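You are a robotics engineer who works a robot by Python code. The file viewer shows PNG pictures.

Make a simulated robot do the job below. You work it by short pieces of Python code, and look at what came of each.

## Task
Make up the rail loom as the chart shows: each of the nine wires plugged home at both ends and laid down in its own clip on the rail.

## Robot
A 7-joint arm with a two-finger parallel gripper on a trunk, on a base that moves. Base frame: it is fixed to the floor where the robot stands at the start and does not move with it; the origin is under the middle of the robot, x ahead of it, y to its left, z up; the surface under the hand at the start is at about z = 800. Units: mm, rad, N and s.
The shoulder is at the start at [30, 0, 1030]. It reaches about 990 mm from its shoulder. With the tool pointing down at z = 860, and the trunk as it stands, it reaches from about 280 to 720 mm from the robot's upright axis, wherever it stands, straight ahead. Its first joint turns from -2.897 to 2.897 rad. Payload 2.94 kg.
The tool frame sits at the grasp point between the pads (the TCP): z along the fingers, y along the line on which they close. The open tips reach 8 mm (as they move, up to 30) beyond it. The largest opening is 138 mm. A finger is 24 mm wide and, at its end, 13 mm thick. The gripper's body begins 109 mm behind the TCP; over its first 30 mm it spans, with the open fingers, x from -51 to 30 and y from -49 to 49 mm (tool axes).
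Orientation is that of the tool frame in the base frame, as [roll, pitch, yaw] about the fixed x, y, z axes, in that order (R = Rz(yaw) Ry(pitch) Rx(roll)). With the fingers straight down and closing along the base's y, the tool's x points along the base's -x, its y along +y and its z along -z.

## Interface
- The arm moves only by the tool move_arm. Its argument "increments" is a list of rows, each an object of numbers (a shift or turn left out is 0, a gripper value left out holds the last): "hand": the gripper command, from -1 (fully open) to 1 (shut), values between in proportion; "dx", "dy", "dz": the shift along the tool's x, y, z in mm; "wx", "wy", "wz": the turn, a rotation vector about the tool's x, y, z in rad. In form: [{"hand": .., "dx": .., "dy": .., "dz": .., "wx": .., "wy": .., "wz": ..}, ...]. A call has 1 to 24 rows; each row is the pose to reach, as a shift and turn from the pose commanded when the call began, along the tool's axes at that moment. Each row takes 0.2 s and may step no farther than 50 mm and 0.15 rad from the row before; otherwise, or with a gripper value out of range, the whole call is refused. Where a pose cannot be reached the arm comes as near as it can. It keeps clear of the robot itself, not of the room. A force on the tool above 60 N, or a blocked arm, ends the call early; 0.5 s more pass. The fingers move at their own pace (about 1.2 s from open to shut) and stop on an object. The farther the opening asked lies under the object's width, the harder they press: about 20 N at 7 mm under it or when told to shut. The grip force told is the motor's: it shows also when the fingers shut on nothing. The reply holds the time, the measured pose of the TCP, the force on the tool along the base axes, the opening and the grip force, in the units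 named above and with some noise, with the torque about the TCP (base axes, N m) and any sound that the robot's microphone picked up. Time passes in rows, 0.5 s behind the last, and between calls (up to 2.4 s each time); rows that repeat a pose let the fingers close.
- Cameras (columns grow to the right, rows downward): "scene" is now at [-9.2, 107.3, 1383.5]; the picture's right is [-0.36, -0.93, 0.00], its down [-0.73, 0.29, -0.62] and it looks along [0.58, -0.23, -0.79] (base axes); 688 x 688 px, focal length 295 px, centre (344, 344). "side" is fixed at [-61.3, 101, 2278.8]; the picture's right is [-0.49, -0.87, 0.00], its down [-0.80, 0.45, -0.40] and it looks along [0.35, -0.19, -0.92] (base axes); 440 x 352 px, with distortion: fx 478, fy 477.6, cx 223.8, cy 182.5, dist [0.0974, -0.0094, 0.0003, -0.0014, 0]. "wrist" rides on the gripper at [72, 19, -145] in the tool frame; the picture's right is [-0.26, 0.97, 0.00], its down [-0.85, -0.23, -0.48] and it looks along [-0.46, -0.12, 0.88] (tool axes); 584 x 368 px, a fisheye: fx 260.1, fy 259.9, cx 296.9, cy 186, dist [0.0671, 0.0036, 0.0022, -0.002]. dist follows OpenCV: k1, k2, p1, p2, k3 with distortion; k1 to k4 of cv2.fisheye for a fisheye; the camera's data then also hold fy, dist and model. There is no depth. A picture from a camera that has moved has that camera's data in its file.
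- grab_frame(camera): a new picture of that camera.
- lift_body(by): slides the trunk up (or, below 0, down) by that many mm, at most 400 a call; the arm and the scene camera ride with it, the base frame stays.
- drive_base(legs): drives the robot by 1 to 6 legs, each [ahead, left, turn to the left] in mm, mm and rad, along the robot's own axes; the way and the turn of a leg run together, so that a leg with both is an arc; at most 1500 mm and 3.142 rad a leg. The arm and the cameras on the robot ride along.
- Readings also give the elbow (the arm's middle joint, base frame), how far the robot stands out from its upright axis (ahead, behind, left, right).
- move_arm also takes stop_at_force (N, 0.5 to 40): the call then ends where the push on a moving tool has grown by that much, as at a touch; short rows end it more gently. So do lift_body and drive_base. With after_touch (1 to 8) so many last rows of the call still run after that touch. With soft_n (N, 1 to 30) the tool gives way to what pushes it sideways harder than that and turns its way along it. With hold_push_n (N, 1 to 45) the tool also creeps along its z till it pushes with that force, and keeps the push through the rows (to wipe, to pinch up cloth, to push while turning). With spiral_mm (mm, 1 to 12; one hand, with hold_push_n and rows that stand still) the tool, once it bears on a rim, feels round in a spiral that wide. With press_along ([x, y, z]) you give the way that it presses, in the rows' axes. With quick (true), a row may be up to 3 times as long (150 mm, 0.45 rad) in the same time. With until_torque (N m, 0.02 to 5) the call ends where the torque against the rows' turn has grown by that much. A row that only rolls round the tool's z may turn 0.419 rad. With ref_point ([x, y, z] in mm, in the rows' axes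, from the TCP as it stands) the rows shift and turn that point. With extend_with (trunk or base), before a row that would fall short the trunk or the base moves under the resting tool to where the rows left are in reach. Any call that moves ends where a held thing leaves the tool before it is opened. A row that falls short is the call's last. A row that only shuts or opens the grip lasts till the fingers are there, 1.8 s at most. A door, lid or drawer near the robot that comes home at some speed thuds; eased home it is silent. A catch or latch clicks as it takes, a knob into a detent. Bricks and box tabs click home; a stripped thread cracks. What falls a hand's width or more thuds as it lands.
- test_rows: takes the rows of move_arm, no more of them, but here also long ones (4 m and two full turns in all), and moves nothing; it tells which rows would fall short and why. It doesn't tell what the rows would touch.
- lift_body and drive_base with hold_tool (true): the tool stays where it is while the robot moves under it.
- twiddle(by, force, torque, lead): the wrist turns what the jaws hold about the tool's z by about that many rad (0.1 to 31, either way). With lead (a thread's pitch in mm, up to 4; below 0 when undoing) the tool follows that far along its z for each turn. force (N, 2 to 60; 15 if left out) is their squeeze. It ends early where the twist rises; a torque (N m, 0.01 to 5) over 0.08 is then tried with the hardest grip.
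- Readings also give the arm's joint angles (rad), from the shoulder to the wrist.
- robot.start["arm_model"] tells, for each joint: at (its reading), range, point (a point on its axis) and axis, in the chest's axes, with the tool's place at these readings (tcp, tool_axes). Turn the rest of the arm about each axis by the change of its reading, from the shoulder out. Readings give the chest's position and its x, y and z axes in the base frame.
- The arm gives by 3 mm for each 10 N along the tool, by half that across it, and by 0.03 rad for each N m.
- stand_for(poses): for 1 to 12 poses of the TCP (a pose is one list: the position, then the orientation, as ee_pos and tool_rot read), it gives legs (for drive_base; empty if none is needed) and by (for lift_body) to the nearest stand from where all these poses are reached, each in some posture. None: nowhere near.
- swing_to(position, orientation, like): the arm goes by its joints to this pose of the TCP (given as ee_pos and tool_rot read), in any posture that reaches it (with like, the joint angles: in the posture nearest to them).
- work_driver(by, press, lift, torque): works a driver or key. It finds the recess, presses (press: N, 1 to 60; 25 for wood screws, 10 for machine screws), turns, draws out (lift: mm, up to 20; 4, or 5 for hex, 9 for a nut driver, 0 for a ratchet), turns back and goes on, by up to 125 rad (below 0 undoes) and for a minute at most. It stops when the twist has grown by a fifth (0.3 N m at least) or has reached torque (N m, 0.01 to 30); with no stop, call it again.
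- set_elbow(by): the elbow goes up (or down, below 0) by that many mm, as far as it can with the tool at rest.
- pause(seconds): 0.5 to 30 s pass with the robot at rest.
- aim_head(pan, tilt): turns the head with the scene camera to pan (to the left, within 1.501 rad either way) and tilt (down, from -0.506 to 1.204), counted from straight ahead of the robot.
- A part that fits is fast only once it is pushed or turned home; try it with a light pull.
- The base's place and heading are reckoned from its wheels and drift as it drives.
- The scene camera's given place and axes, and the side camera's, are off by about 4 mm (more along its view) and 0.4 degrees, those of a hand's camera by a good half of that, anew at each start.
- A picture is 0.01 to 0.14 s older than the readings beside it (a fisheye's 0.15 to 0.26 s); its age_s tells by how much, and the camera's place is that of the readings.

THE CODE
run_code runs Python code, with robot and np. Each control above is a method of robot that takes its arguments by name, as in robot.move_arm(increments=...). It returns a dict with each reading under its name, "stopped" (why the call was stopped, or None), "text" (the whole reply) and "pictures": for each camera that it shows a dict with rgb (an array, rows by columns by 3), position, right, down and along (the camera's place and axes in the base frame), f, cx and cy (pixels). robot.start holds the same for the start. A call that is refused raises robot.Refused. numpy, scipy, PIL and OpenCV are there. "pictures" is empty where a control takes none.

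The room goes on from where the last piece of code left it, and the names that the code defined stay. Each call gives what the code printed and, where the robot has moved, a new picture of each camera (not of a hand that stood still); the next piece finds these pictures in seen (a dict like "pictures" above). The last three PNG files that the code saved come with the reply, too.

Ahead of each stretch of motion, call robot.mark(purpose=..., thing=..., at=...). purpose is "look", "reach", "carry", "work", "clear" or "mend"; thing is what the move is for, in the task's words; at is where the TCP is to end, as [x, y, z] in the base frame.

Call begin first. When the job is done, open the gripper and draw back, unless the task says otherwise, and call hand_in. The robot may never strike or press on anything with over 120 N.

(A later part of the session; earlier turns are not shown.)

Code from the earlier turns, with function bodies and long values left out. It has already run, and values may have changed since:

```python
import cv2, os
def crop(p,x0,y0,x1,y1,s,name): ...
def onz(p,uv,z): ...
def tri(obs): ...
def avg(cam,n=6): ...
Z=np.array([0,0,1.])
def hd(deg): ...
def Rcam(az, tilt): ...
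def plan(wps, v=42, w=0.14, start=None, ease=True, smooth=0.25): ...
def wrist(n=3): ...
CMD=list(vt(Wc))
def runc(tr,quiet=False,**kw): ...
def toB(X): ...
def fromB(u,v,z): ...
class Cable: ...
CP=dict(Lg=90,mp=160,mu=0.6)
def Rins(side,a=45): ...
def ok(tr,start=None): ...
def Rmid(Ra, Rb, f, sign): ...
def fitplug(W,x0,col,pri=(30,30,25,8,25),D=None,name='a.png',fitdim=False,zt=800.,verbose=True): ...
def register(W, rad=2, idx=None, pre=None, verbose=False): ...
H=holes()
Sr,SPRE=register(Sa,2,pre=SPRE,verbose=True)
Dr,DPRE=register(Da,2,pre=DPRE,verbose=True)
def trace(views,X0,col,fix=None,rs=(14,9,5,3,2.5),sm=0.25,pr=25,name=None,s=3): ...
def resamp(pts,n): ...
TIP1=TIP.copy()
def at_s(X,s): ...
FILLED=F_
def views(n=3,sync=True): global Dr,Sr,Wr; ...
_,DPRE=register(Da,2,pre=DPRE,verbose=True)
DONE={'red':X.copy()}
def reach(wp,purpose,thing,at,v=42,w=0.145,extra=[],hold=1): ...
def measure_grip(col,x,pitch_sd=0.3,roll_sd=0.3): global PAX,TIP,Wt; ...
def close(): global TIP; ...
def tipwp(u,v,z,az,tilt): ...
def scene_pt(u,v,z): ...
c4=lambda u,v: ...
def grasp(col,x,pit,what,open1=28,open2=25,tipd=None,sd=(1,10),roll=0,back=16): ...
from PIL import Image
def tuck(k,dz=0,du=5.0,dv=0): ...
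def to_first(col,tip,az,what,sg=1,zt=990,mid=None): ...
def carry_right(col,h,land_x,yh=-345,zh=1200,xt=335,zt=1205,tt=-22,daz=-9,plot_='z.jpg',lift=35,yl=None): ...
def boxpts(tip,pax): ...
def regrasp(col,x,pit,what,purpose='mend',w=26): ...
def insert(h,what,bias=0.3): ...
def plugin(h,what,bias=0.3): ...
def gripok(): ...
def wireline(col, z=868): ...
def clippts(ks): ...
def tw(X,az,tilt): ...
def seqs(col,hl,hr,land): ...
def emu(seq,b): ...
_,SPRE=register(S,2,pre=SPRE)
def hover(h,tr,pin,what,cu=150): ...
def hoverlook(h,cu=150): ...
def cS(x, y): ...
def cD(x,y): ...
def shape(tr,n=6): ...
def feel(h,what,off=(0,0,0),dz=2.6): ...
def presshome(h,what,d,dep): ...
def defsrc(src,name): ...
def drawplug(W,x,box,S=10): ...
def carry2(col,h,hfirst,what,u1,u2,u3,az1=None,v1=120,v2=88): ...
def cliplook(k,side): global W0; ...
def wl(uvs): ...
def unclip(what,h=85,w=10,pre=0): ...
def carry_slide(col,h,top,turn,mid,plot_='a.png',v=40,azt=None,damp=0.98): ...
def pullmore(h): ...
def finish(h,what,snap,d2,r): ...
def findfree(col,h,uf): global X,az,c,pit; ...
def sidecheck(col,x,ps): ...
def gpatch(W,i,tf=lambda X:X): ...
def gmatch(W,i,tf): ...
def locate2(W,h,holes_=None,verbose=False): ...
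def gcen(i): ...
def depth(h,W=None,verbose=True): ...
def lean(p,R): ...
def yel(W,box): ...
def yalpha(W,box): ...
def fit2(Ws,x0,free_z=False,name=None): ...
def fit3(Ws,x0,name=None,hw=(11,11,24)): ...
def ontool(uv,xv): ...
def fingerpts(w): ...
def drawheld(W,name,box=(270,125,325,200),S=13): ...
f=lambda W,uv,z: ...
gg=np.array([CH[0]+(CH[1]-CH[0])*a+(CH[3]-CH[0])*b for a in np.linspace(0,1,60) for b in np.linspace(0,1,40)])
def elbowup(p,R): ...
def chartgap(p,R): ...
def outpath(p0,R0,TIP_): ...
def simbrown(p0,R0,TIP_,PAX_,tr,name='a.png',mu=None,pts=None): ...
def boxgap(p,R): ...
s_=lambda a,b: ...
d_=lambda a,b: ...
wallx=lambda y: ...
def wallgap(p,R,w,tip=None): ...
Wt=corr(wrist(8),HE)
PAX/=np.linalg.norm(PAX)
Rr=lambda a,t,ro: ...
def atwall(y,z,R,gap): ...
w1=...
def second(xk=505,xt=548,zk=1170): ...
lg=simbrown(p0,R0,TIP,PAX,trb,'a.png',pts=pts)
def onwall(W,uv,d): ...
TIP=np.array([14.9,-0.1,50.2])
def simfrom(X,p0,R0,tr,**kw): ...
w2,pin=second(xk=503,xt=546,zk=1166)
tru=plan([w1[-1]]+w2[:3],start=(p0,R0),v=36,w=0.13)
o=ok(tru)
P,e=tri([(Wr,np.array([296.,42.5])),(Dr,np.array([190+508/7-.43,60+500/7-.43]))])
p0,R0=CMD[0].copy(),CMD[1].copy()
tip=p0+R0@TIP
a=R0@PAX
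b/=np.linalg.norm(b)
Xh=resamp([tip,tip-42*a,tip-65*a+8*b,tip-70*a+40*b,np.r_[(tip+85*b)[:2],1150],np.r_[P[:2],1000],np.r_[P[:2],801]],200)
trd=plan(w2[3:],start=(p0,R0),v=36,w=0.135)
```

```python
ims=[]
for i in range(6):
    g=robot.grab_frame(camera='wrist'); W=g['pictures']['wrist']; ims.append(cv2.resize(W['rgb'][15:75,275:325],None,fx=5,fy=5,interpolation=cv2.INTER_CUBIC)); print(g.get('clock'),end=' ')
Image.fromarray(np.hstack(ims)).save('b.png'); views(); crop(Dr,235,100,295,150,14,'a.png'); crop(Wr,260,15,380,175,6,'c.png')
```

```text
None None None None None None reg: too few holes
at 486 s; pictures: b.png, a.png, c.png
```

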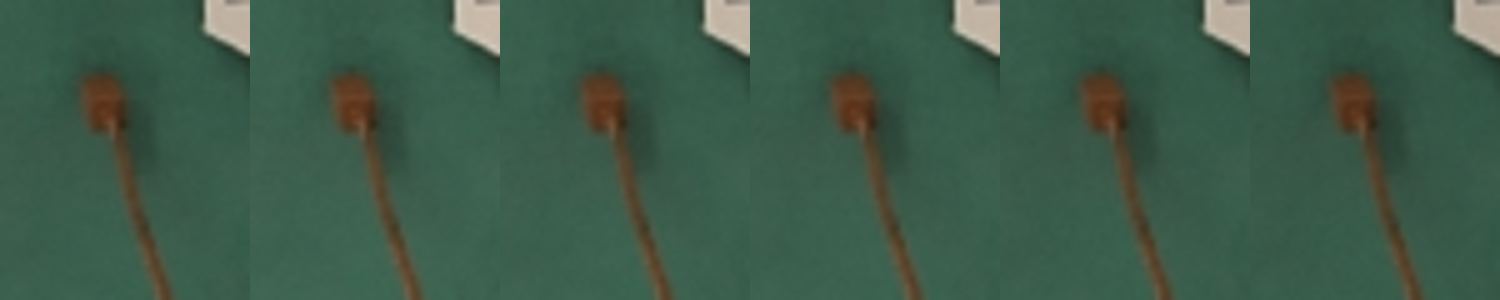

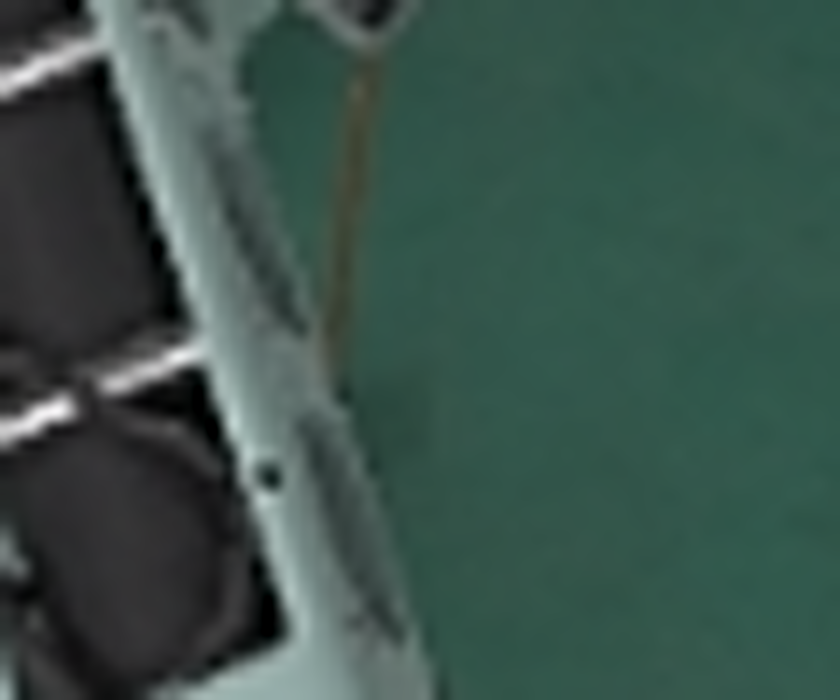

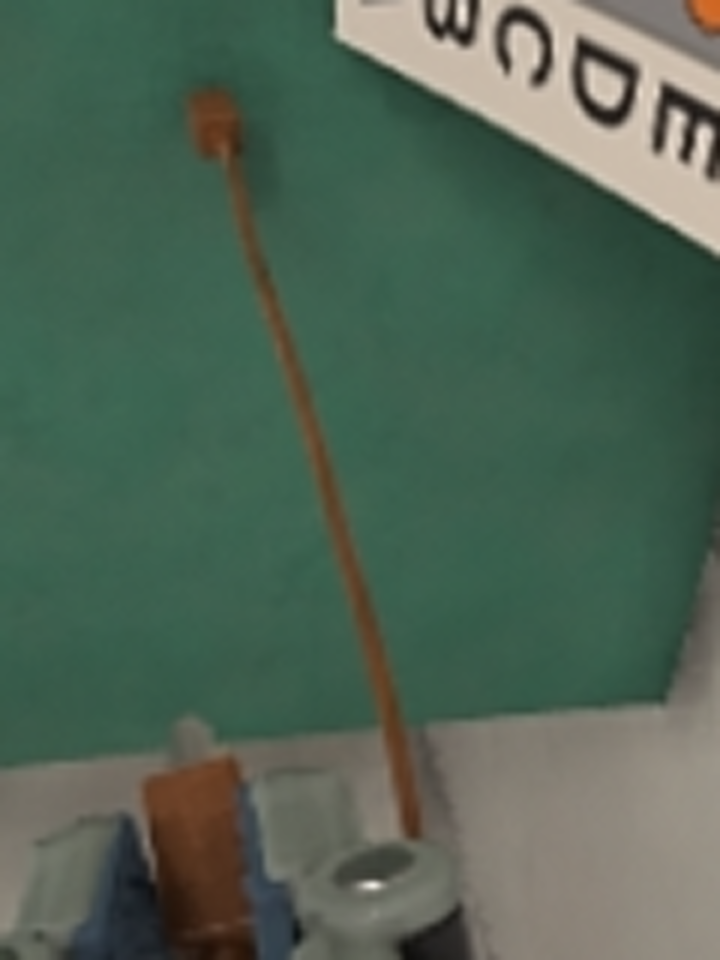

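```python
print(onz(Wr,np.array([295.5,35.5]),822.))
wp=[(np.array([531,-318,1164.]),Rcam(101,-29)),(np.array([540,-190,1095.]),Rcam(96,-37))]+w2[4:]
trd=plan(wp,start=tuple(CMD),v=32,w=0.135); o=ok(trd+[(pin+[0,0,-15],trd[-1][1],0)]); print(len(trd),o,min(chartgap(p,R)[0] for p,R,w in trd))
if o[0]:
    r=hover(8,trd,pin,'brown wire, first plug to socket 9',cu=230); print(r['elbow'])
    crop(Dr,165,110,285,210,9,'b.png')
```

```text
[ 594.05 -394.97  822.  ]
16 (True, 'every row is in reach') 60.781696621087846
t 489.7 p [525.9 -33.2 890.4] z [ 0.05 -0.7  -0.71] x [-0.04  0.71 -0.71] F [0.4, -0.7, 0.7] T [0.04, -0.04, 0.02] w 13.0 ff 18.1 q [-0.79  0.9  -0.43  1.25 -0.39  1.38  2.1 ] stop None
   >> joints allow a turn about the tool's z of: [1.745, -5.411]
   vt [523.39 -31.98 890.68] err [ 1.64 -4.96 -1.05] rot err mrad [ 2. -4. -8.]
reg: too few holes
shift [-2.61 -1.7   0.72] {'g3': 0.1, 'g4': 0.1, 'g5': 0.1, 'g6': 0.0, 'g7': 0.1, 'g8': 0.1, 'h8': 0.1}
[ -4.23   3.16 -13.17]
[209.5, 49.5, 1225.6]
at 490 s; pictures: scene, wrist, side, a.png, c.png, b.png
```

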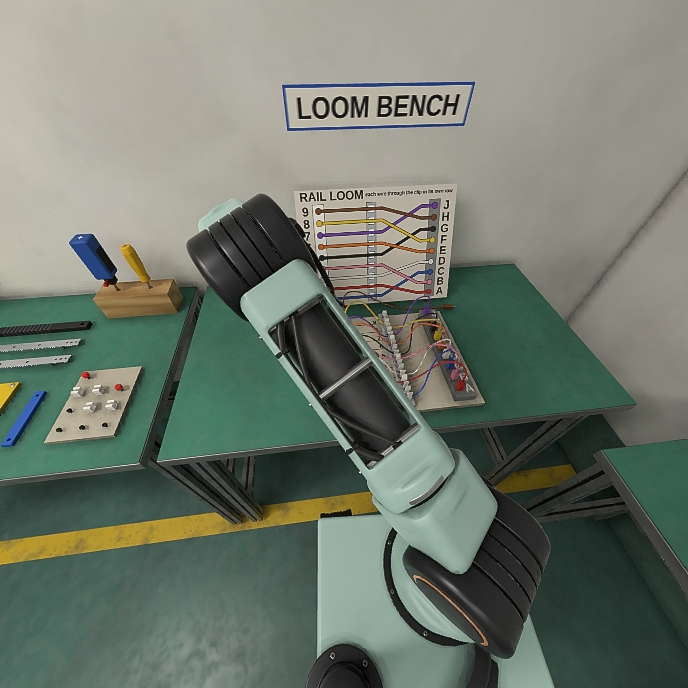

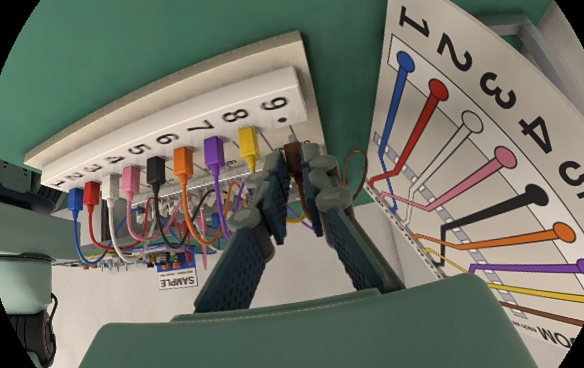

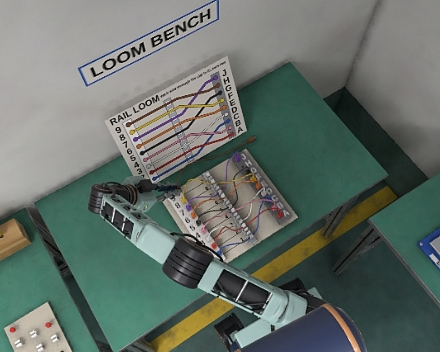

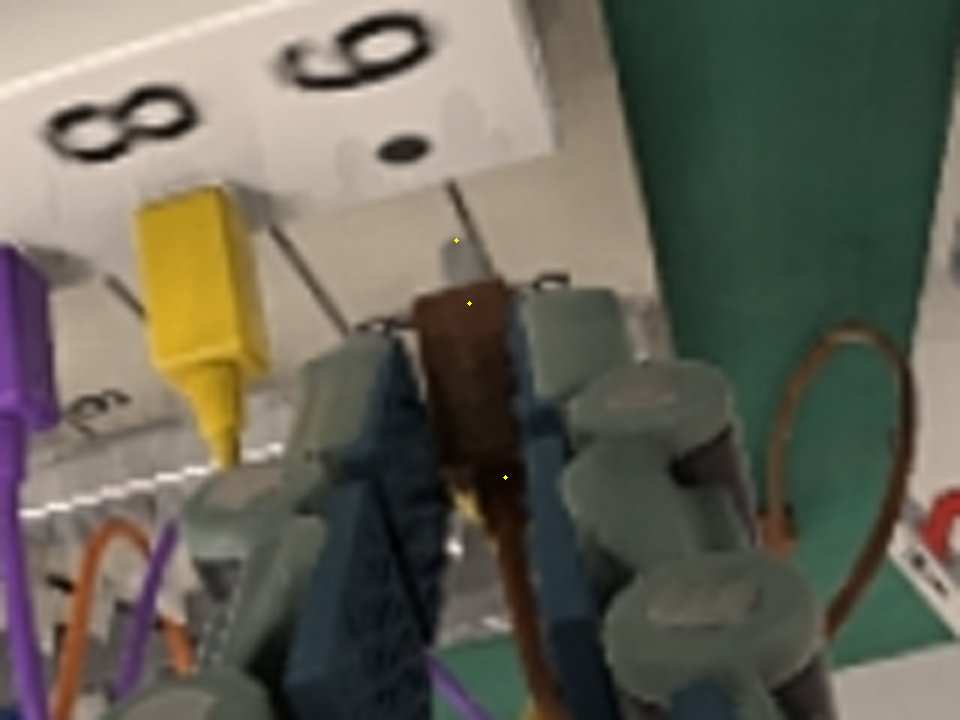

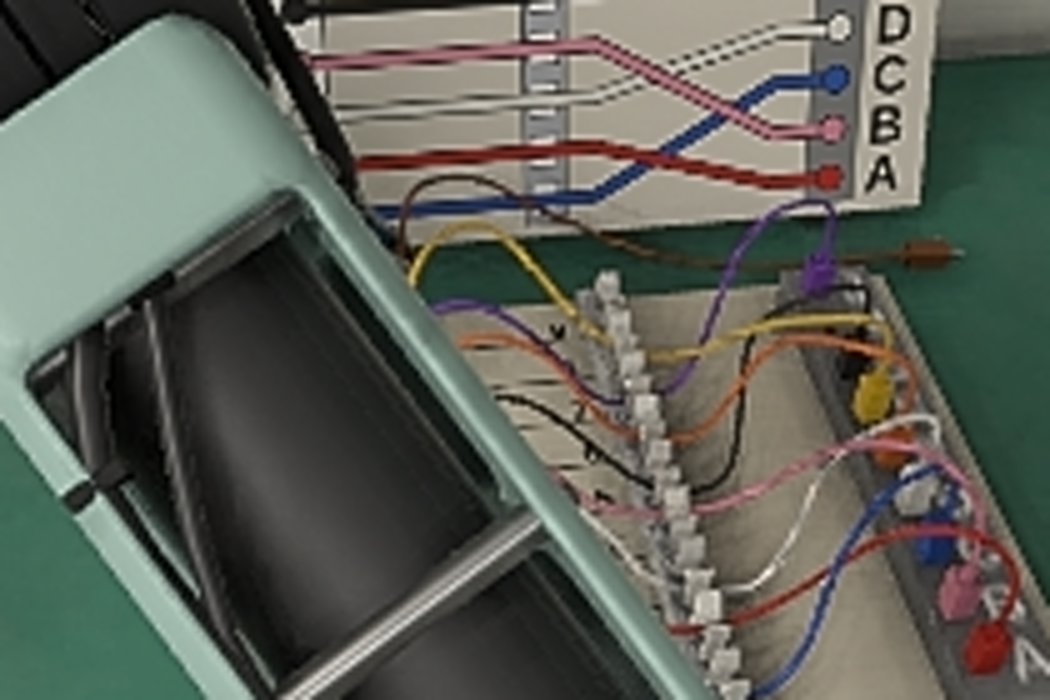

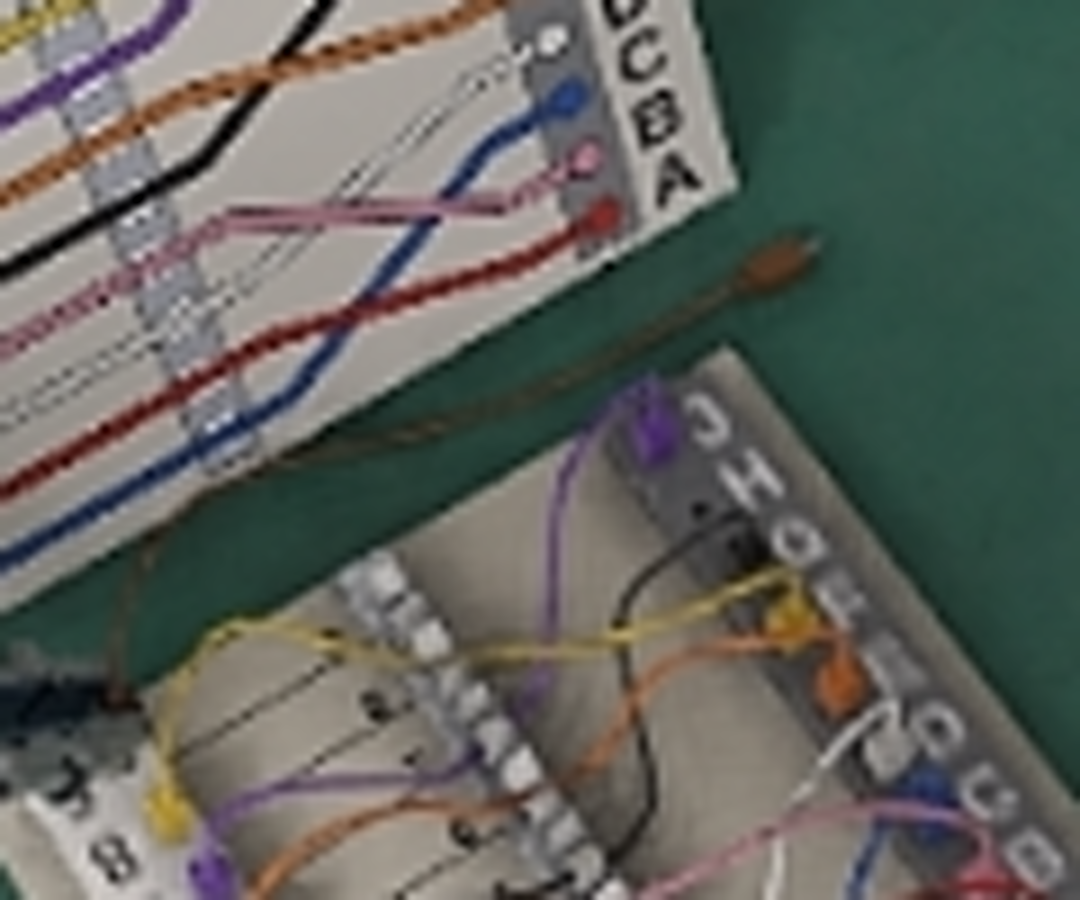

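```python
drawheld(Wr,'a.png',box=(270,120,325,200))
```

```text
at 490 s; pictures: a.png
```

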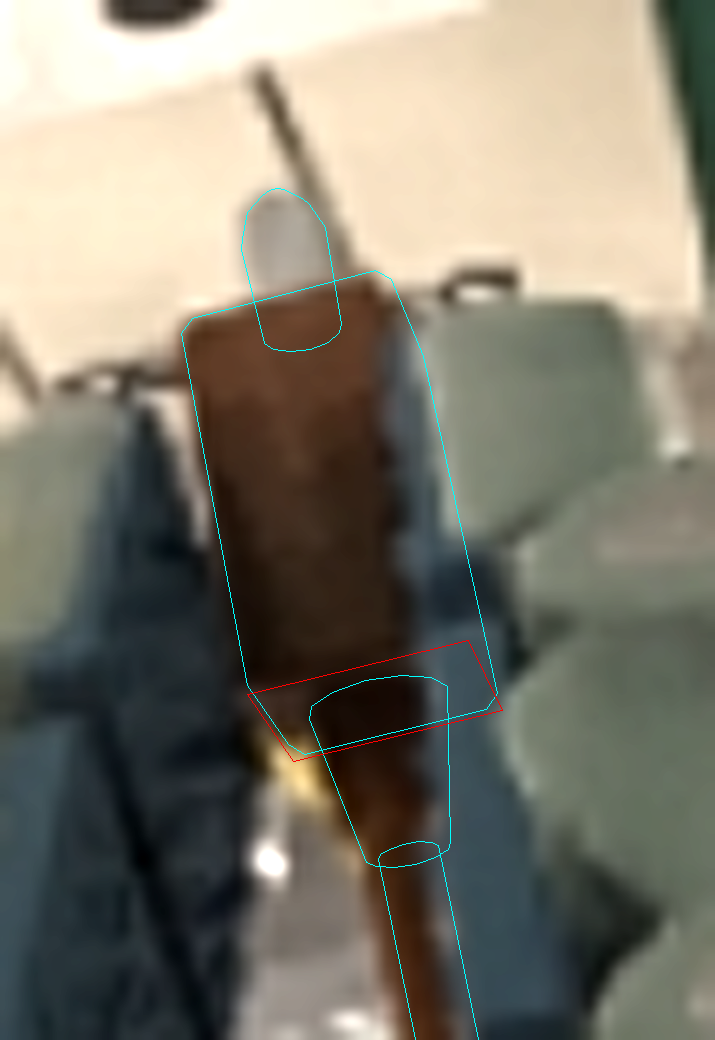

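```python
okk=plugin(8,'brown wire, first plug in socket 9'); print(okk, FILLED)
```

```text
d [ -4.25   3.46 -13.17]
d1 [ 2.18 -0.44 -4.8 ]
in [-0.2, -0.2, 4.4] [-0.44 -0.74  2.55]
t 493.6 p [522.5 -27.3 866.8] z [ 0.05 -0.71 -0.7 ] x [-0.04  0.7  -0.71] F [-1.1, 1.0, 16.7] T [-0.32, 0.04, 0.02] w 13.0 ff 17.2 q [-0.8   0.94 -0.43  1.26 -0.39  1.36  2.14] stop None
   >> joints allow a turn about the tool's z of: [1.571, -5.411]
   >> heard: snap
   vt [521.18 -27.18 867.92] err [0.07 1.74 7.51] rot err mrad [-14.  -5.   0.]
snap True depth [-0.65 -0.98  8.96]
pull [0.5, -0.6, -1.9] depth [-0.74 -0.87  9.31]
pull [0.3, -0.1, -8.1] depth [-0.73 -0.92  9.31]
t 496.7 p [521.1  11.6 908.2] z [ 0.05 -0.71 -0.71] x [-0.05  0.71 -0.71] F [0.1, 0.7, 0.6] T [0.0, 0.0, 0.0] w 22.8 ff 0.0 q [-0.82  0.93 -0.42  1.13 -0.37  1.5   2.1 ] stop None
   >> joints allow a turn about the tool's z of: [1.571, -5.411]
   vt [520.15  12.7  907.18] err [ 1.62  2.9  -1.9 ] rot err mrad [-2.  3.  3.]
reg: too few holes
True {0, 1, 2, 3, 4, 5, 6, 7, 8, 9, 10, 11, 12, 13, 14, 15, 17}
at 497 s; pictures: scene, wrist, side, a.png
```

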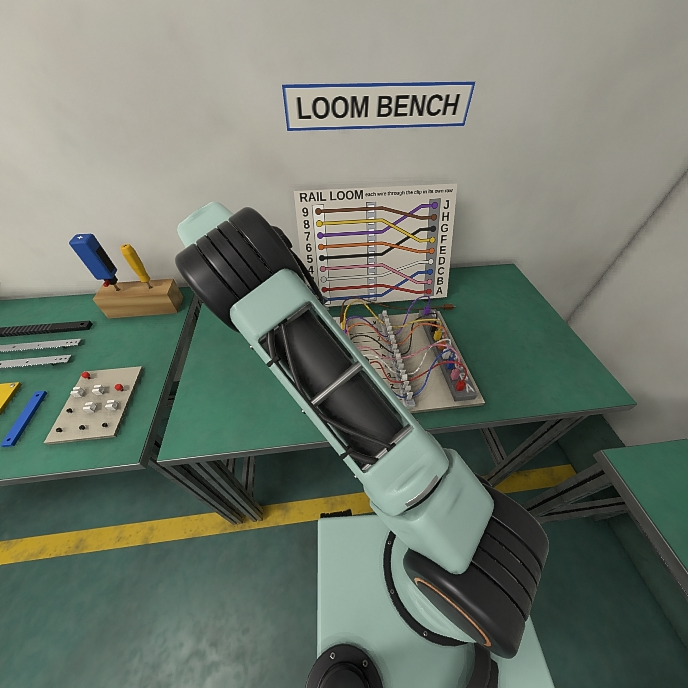

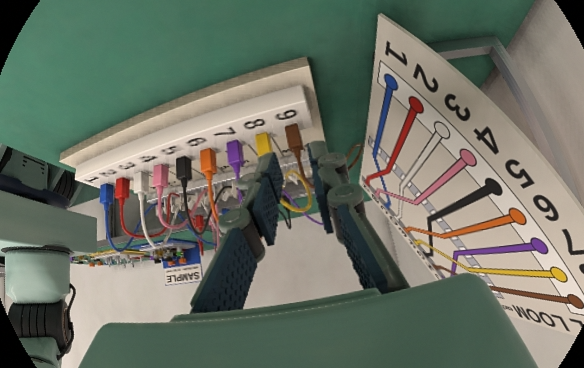

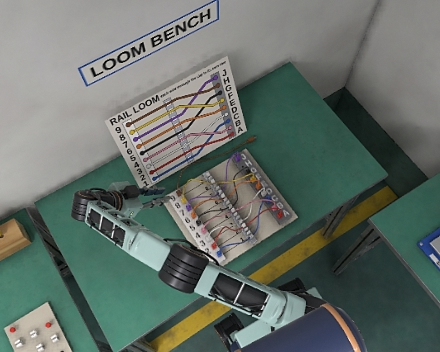

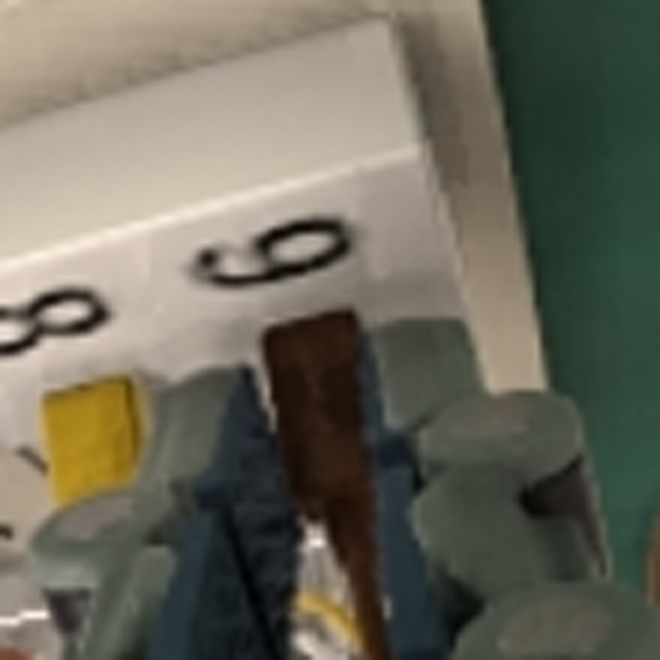

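```python
S8,_=register(avg('scene',12),2,pre=SPRE); D8,_=register(avg('side',12),2,pre=DPRE)
oa=fitplug(D8,[597,-392,278,0,0],'brown',pri=(30,30,25,0.3,0.3),name='a.png'); ob=fitplug(S8,[597,-392,278,0,0],'brown',pri=(30,30,25,0.3,0.3),name='b.png')
X0=resamp([H[8]-9*Z,H[8]+12*Z,H[8]+33*Z,fromB(243,-4,893),fromB(262,-35,895),fromB(290,-90,850),fromB(295,-150,812),fromB(290,-220,802),fromB(288,-290,804),fromB(290,-345,806)],47)
X,cnt=trace([S8,D8],X0,'brown',fix={0:H[8]-9*Z},rs=(12,8,5,3,2.5),name='c.png'); print(toB(X)[::3].round().tolist())
for a in (276,282,290):
    Rg=Rcam(a,45); pg=np.r_[oa[0][:2],806.5]-Rg@TIP1; print(a,pg.round(),boxgap(pg,Rg).round(),np.round(chartgap(pg,Rg)), np.linalg.norm(gg[:,None]-(pg+fingerpts(28)@Rg.T)[None],axis=2).min().round())
```

```text
plug tip [ 596.15 -390.79  806.25] az,pitch,roll [270.9    0.01   0.02] dims [] cost 0.29
plug tip [ 596.13 -389.35  806.24] az,pitch,roll [273.59   0.05  -0.  ] dims [] cost 0.26
[[240.0, -0.0, 822.0], [238.0, 1.0, 852.0], [239.0, 0.0, 881.0], [251.0, -16.0, 897.0], [266.0, -38.0, 888.0], [279.0, -59.0, 871.0], [289.0, -80.0, 852.0], [295.0, -103.0, 835.0], [298.0, -130.0, 822.0], [297.0, -158.0, 812.0], [294.0, -187.0, 807.0], [292.0, -217.0, 805.0], [290.0, -246.0, 805.0], [291.0, -276.0, 805.0], [291.0, -306.0, 802.0], [293.0, -335.0, 798.0]]
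276 [ 591. -350.  831.] 11.0 [ -0. 583.] 4.0
282 [ 587. -350.  831.] 25.0 [  3. 558.] 9.0
290 [ 581. -352.  831.] 46.0 [  6. 527.] 12.0
at 497 s; pictures: a.png, b.png, c.png
```

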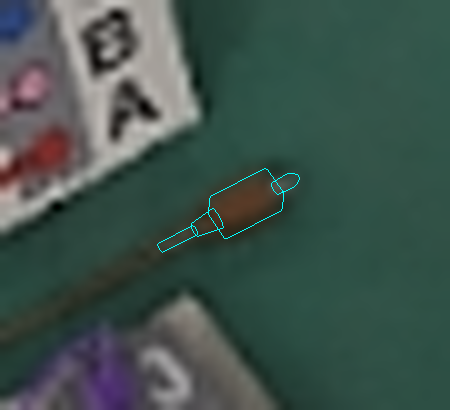

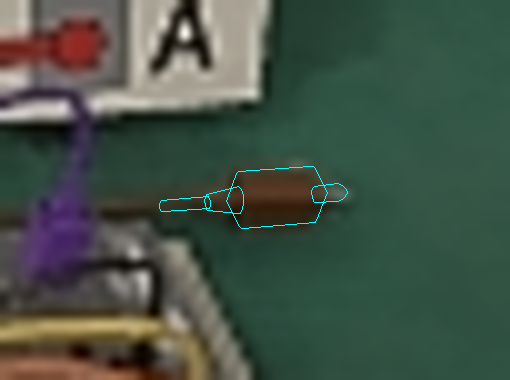

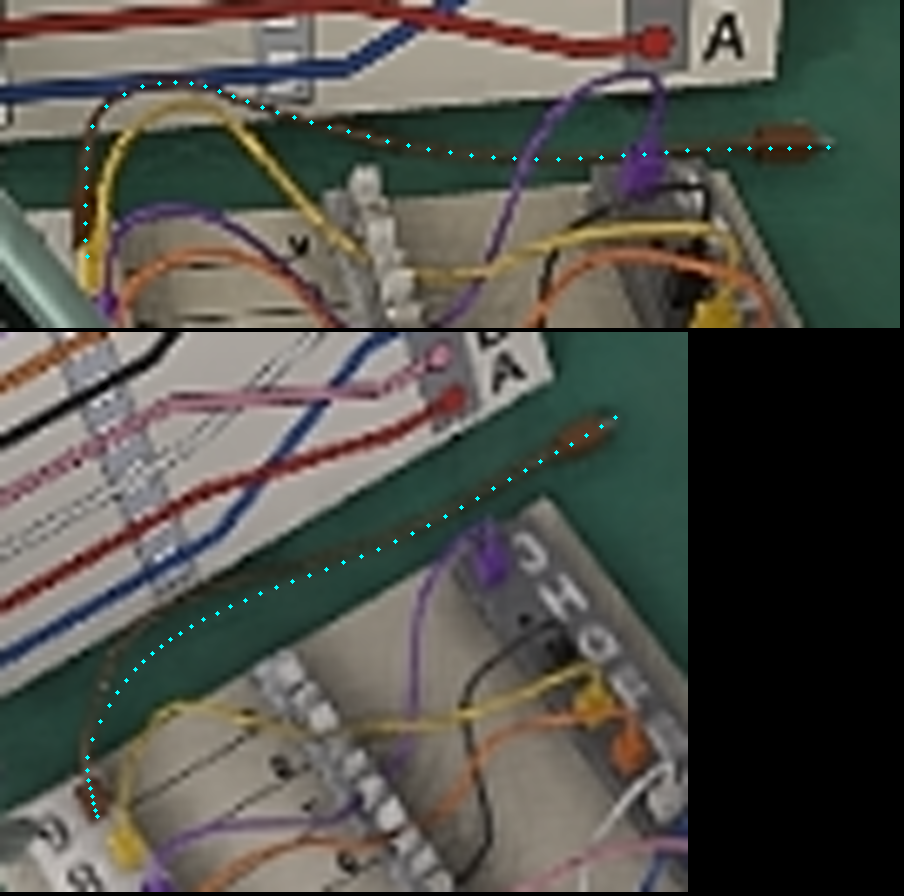

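```python
def handpts(w):
    P=[[x,s*(w/2+y),z] for x in (-12,12) for s in (-1,1) for y,z in ((0,29.5),(13,29.5),(13,10),(21,-7),(17,-27),(21,-47))]
    P+=[[x,s*(w/2+21+(49-w/2-21)*f),-47-62*f] for x in (-13,13) for s in (-1,1) for f in (0.33,0.66)]
    P+=[[x,y,z] for x in (-30,0,30) for y in (-50,-25,0,25,50) for z in (-109,-135,-160)]+[[-53,y,z] for y in (-30,0,30) for z in (-109,-140,-175)]
    P+=[[72+a,19+b,-145+c_] for a in (-20,22) for b in (-20,20) for c_ in (-22,22)]+[[62*np.cos(a),62*np.sin(a),z] for a in np.linspace(0,6.28,9) for z in (-215,-272,-310)]
    return np.array(P,float)
LOOM=np.vstack([resamp(v,120) for v in DONE.values()])
def gaps(p,R,w):
    Q=p+handpts(w)@R.T; return int(np.linalg.norm(gg[:,None]-Q[None],axis=2).min()),int(np.linalg.norm(LOOM[:,None]-Q[None],axis=2).min())
tipb=np.array([596.1,-390.2,806.5]); cb=tipb-21*hd(272)
for a in (274,278,282):
    Rg=Rcam(a,45); pg=cb+21*hd(a)-Rg@TIP1; print(a,gaps(pg,Rg,22))
az_=278; Rg=Rcam(az_,45); pg=cb+21*hd(az_)-Rg@TIP1; pre=pg+34*Z-16*hd(az_); Ra=CMD[1]; p0=CMD[0]
wpb=[(p0+[0,-20,72],Rmid(Ra,Rg,0.2,-1),26),(np.array([535,-150,995.]),Rmid(Ra,Rg,0.58,-1),28),(np.array([572,-285,935.]),Rmid(Ra,Rg,0.9,-1),28),(pre,Rg,26)]
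tr=plan(wpb,start=tuple(CMD),v=42,w=0.145); print(len(tr),[gaps(p,R,w) for p,R,w in tr],ok(tr+[(pg,Rg,22)]))
```

```text
274 (7, 5)
278 (8, 5)
282 (8, 10)
24 [(74, 41), (84, 48), (92, 58), (97, 64), (100, 67), (101, 66), (103, 61), (105, 54), (107, 48), (110, 45), (112, 49), (115, 59), (118, 69), (120, 78), (115, 84), (108, 71), (99, 56), (90, 40), (79, 26), (69, 16), (58, 20), (44, 19), (25, 16), (16, 12)] (True, 'every row is in reach')
at 497 s; pictures: scene, wrist, side
```

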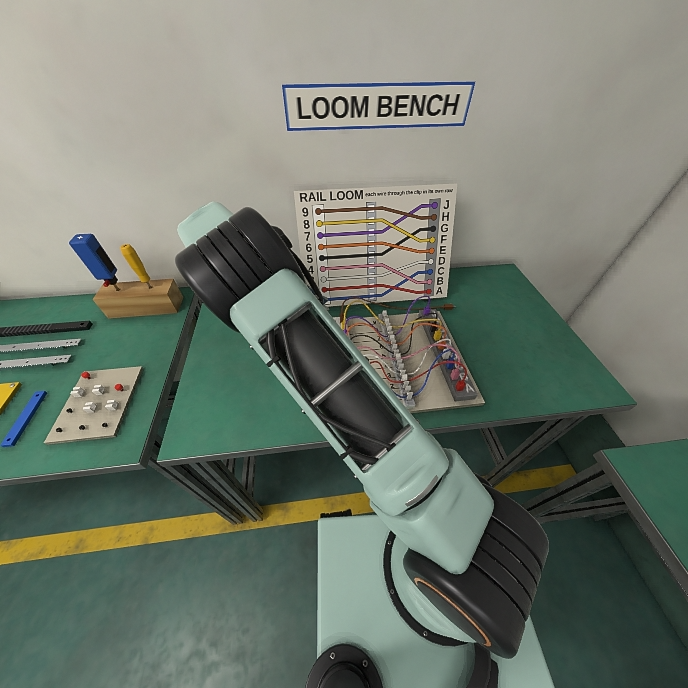

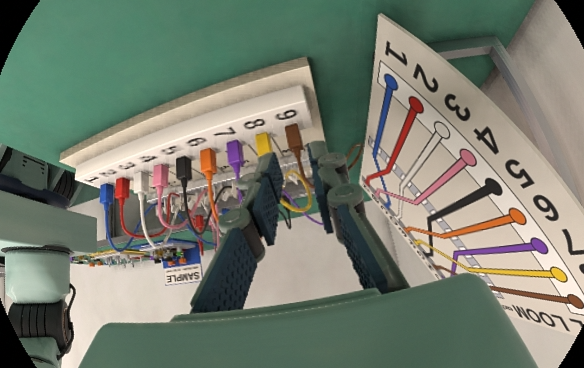

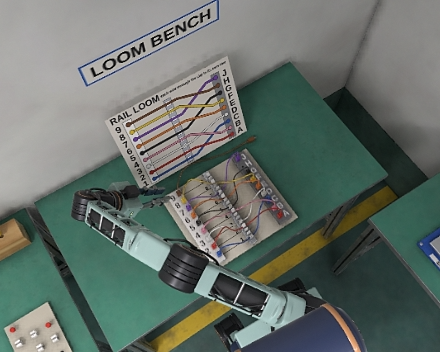

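```python
az_=279; Rg=Rcam(az_,45); pg=cb+21*hd(az_)-Rg@TIP1; pre=pg+36*Z-14*hd(az_)
wpb=[(p0+[0,-20,72],Rmid(Ra,Rg,0.2,-1),26),(np.array([535,-150,1000.]),Rmid(Ra,Rg,0.58,-1),28),(np.array([572,-288,950.]),Rmid(Ra,Rg,0.9,-1),28),(pre,Rg,25)]
tr=plan(wpb,start=tuple(CMD),v=42,w=0.145); print([gaps(p,R,w) for p,R,w in tr[-8:]])
r=reach(wpb,'reach','brown wire, second plug',pg,extra=[(pg,Rg,22)])
if r:
    print(r['elbow']); views(); crop(Wr,200,70,400,290,5,'a.png'); crop(Dr,160,80,290,210,8,'c.png')
    out=fitplug(Wr,[596,-390,272,0,0],'brown',pri=(30,30,25,0.3,0.3),name='b.png')
```

```text
[(101, 60), (92, 45), (82, 33), (72, 28), (62, 33), (46, 29), (27, 21), (17, 15)]
t 502.5 p [ 584.8 -339.6  870. ] z [ 0.11 -0.7  -0.71] x [ 0.1  -0.7   0.71] F [-0.2, 0.0, 0.6] T [0.0, 0.01, -0.02] w 25.3 ff 0.1 q [-0.06  0.77 -0.07  1.49 -0.92  0.99 -1.13] stop None
   >> joints allow a turn about the tool's z of: [5.411, -1.92]
   vt [ 585.52 -338.45  870.61] err [-3.79 -3.23  3.36] rot err mrad [-0. -5. -8.]
[265.5, -142.5, 1259.0]
reg: too few holes
plug tip [ 594.92 -390.66  806.59] az,pitch,roll [269.48  -0.05   3.39] dims [] cost 0.41
at 502 s; pictures: scene, wrist, side, a.png, c.png, b.png
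```

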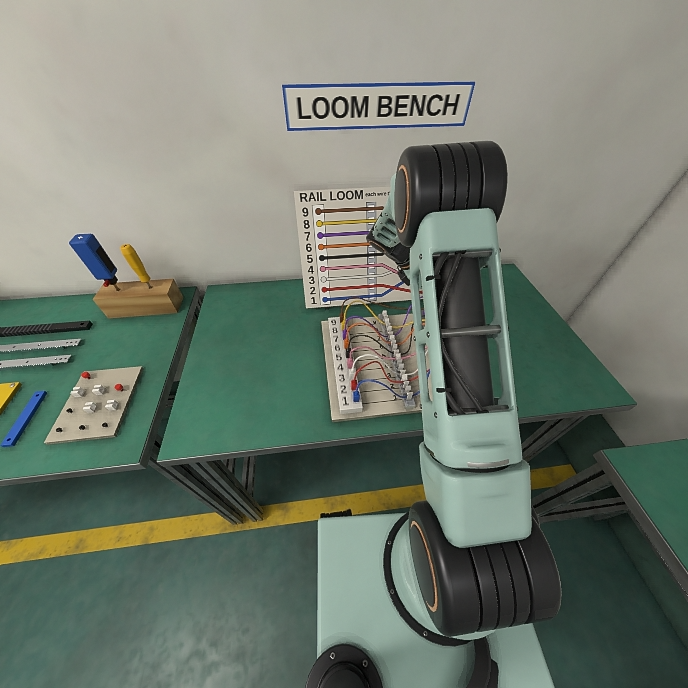

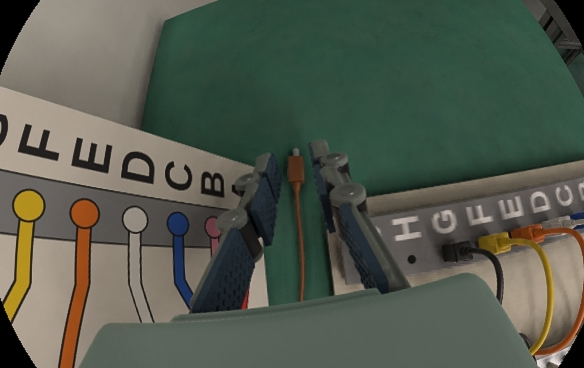

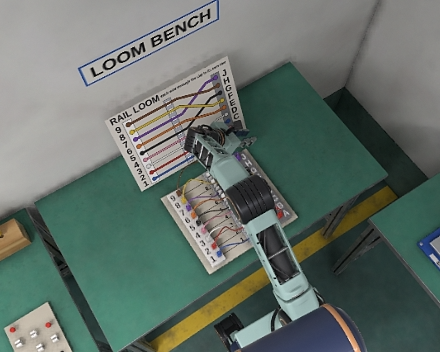

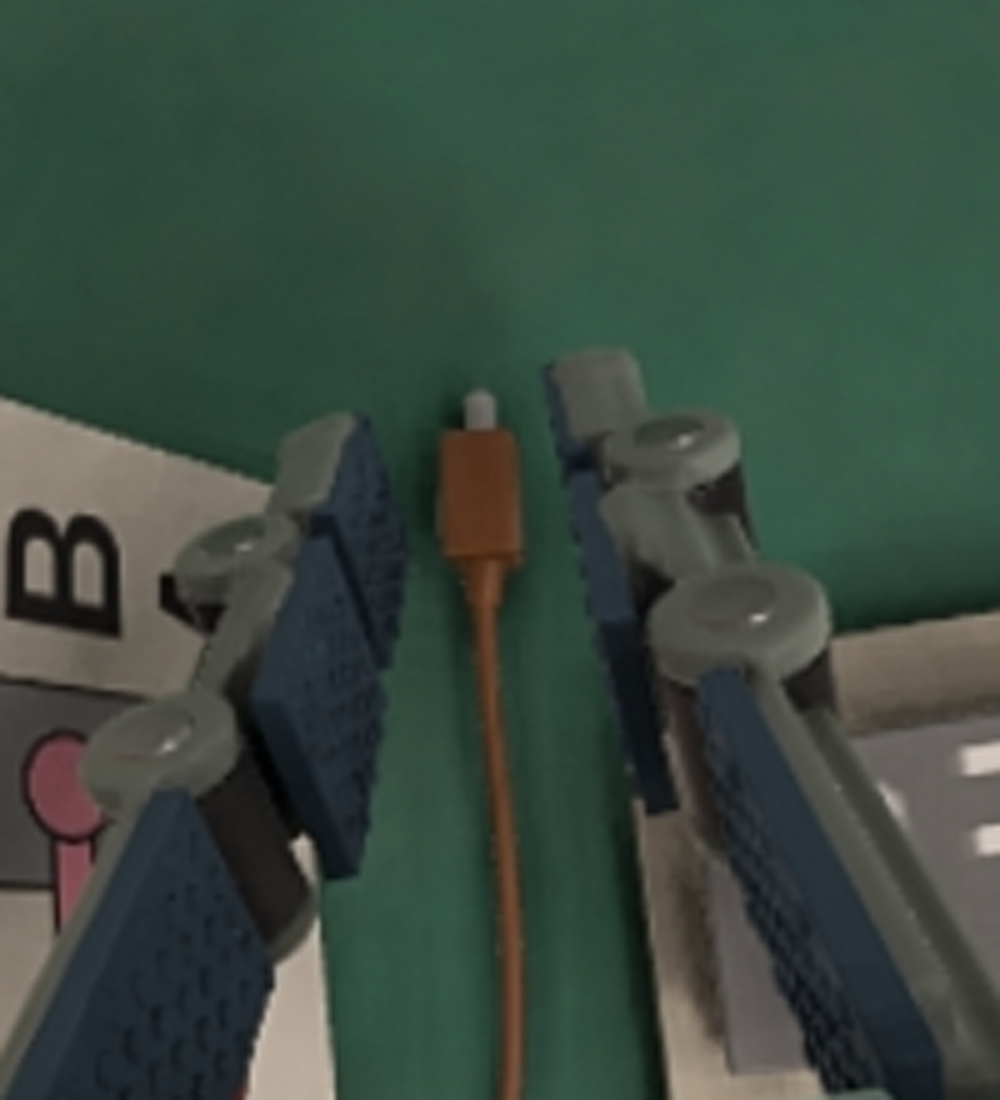

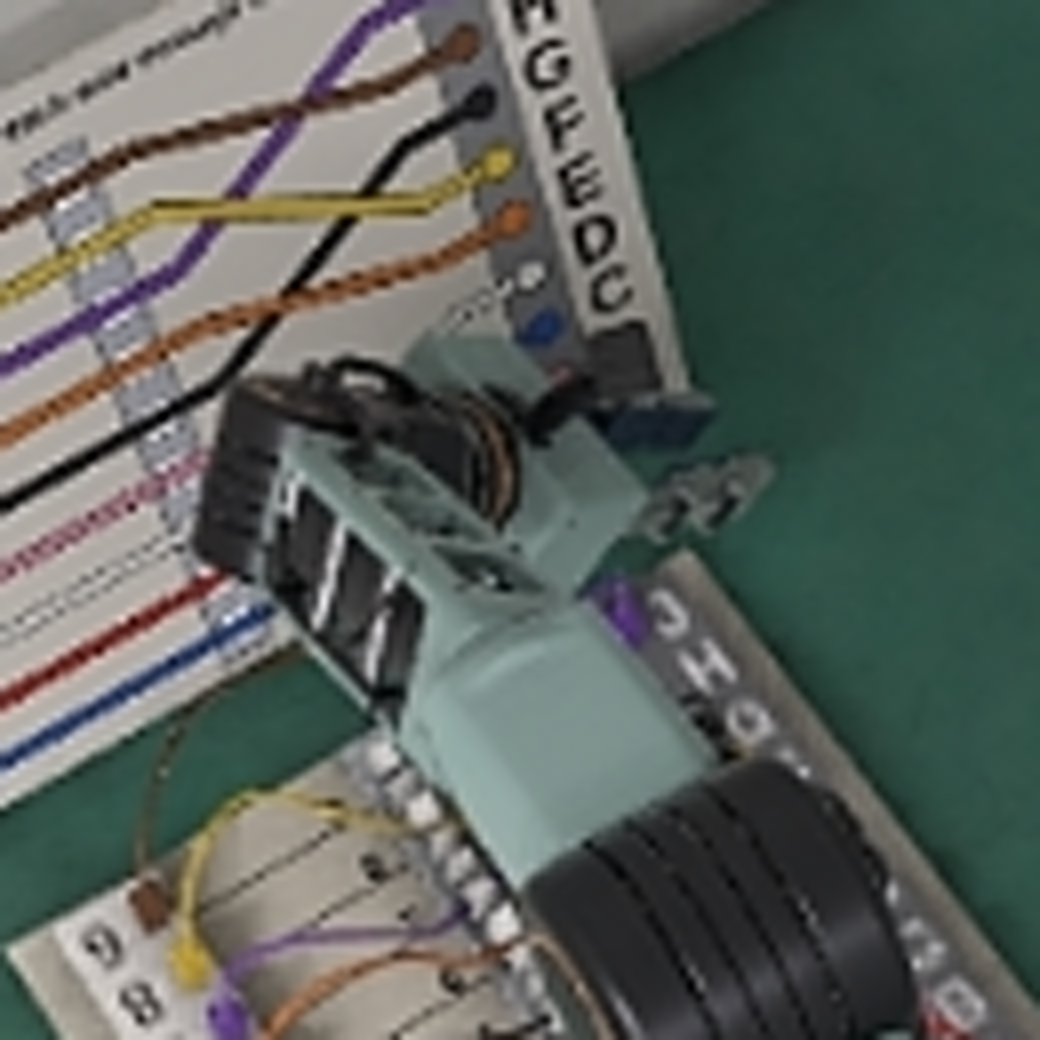

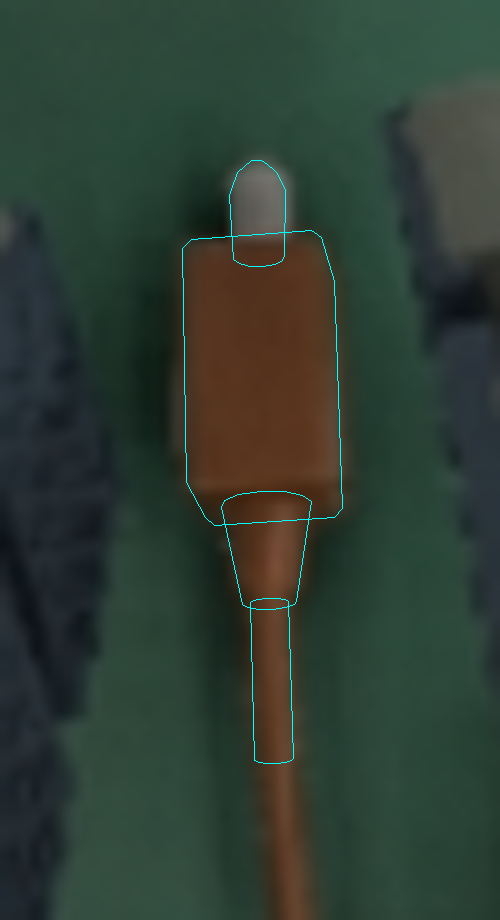

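```python
t0,R0_,x0=out; cb=t0-21*R0_[:,0]; cb[2]=806.5; az_=278; Rg=Rcam(az_,45); pg=cb+(21+1.0)*hd(az_)-Rg@TIP1+0.3*Z
print(pg,gaps(pg,Rg,23))
robot.mark(purpose='reach',thing='brown wire, second plug',at=pg.round().tolist())
tr=plan([(pg+14*Z-4*hd(az_),Rg,24),(pg,Rg,23)],start=tuple(CMD),v=5,w=0.1,ease=False); r=runc(tr+[tr[-1]],stop_at_force=3.5)
x=measure_grip('brown',x0,0.3,0.3); crop(Wt,240,100,360,220,7,'b.png'); print(gripok())
```

```text
[ 591.73 -350.42  831.55] (8, 7)
t 504.9 p [ 592.7 -349.9  829.5] z [ 0.1  -0.7  -0.71] x [ 0.09 -0.7   0.71] F [-1.1, -0.5, 0.9] T [-0.04, 0.02, 0.01] w 23.3 ff 0.2 q [-0.04  0.86 -0.06  1.45 -0.95  0.96 -1.08] stop None
   >> joints allow a turn about the tool's z of: [5.236, -1.92]
   vt [ 593.39 -349.47  830.13] err [ 1.66  0.94 -1.42] rot err mrad [-1. -5. -3.]
plug tip [ 596.55 -391.25  806.85] az,pitch,roll [269.92   0.05   6.96] dims [] cost 0.8
tip in tool [12.78  1.11 45.92] axis [0.7  0.14 0.7 ] along 41.50101171175447 across -23.42758210822873
True
at 505 s; pictures: scene, wrist, side, b.png
```

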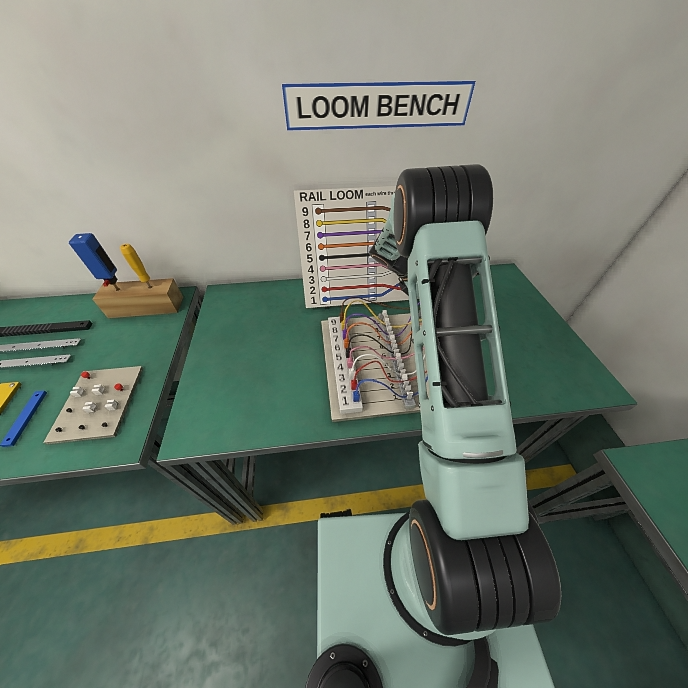

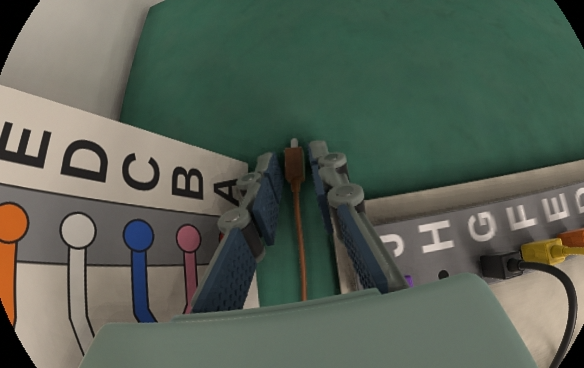

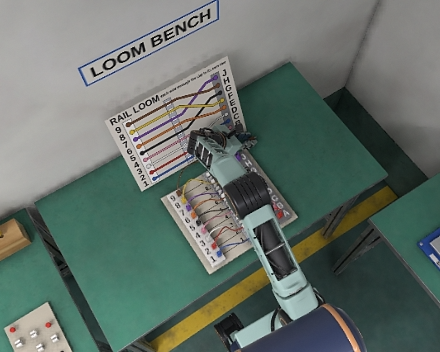

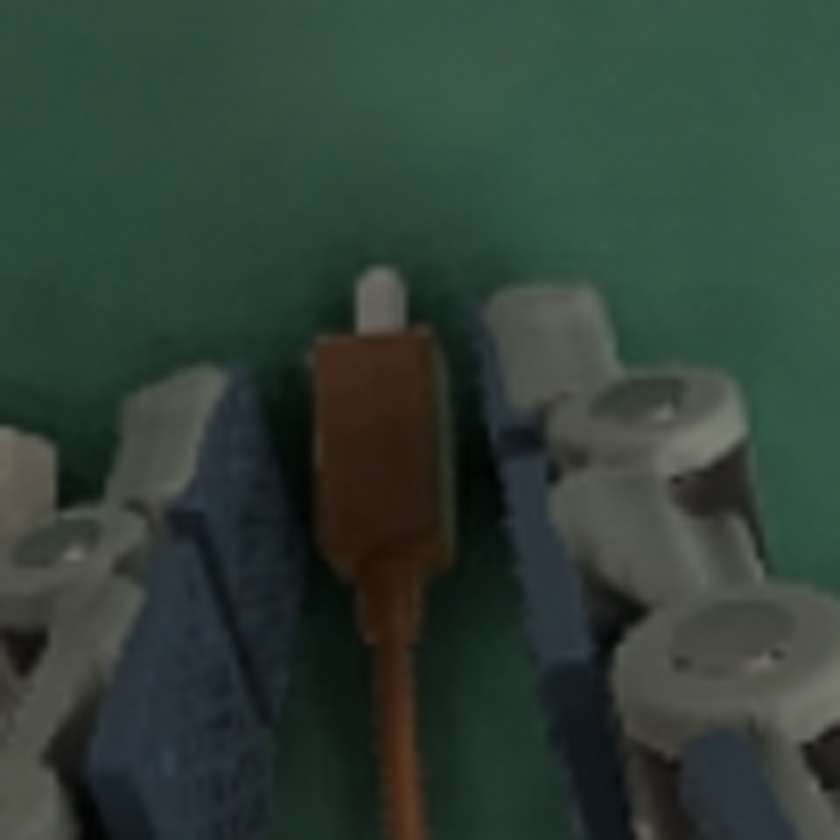

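```python
r=close(); print(TIP,PAX,gripok()); drawheld(wrist(4),'c.png',box=(270,120,325,200))
Rf=Rins('R',np.degrees(np.arctan2(PAX[0],PAX[2]))); pin=H[16]-Rf@TIP
wp=[tipwp(285,-341,850,279,41),tipwp(262,-318,945,278,1),tipwp(222,-272,985,275,-26),tipwp(211.5,-241,928,274,-42),(pin+[0,0,38],Rf),(pin+[0,0,15],Rf)]
tr=plan(wp,start=tuple(CMD),v=34,w=0.12); print([gaps(p,R,13) for p,R,w in tr],ok(tr+[(pin-15*Z,Rf,0)]))
```

```text
t 505.7 p [ 593.7 -349.9  829.2] z [ 0.1  -0.7  -0.71] x [ 0.09 -0.7   0.71] F [-0.5, -1.2, 0.3] T [0.01, -0.01, -0.03] w 13.2 ff 19.8 q [-0.04  0.87 -0.06  1.44 -0.95  0.96 -1.09] stop None
   >> mean force: [-0.11, -0.24, 0.57]
   >> joints allow a turn about the tool's z of: [5.236, -1.92]
   vt [ 593.13 -348.26  829.83] err [ 1.4   2.16 -1.72] rot err mrad [-1. -4. -3.]
pin px shift along,across 2.0 -0.07 width px 7.5 -> [14.25 -0.56 46.37]
[14.25 -0.56 46.37] [0.71 0.   0.71] True
[(16, 7), (33, 29), (46, 60), (58, 73), (70, 80), (80, 85), (91, 91), (101, 98), (115, 104), (131, 111), (144, 116), (151, 113), (145, 86), (135, 54), (122, 27), (108, 11), (101, 11)] (True, 'every row is in reach')
at 506 s; pictures: scene, wrist, side, b.png, c.png
```

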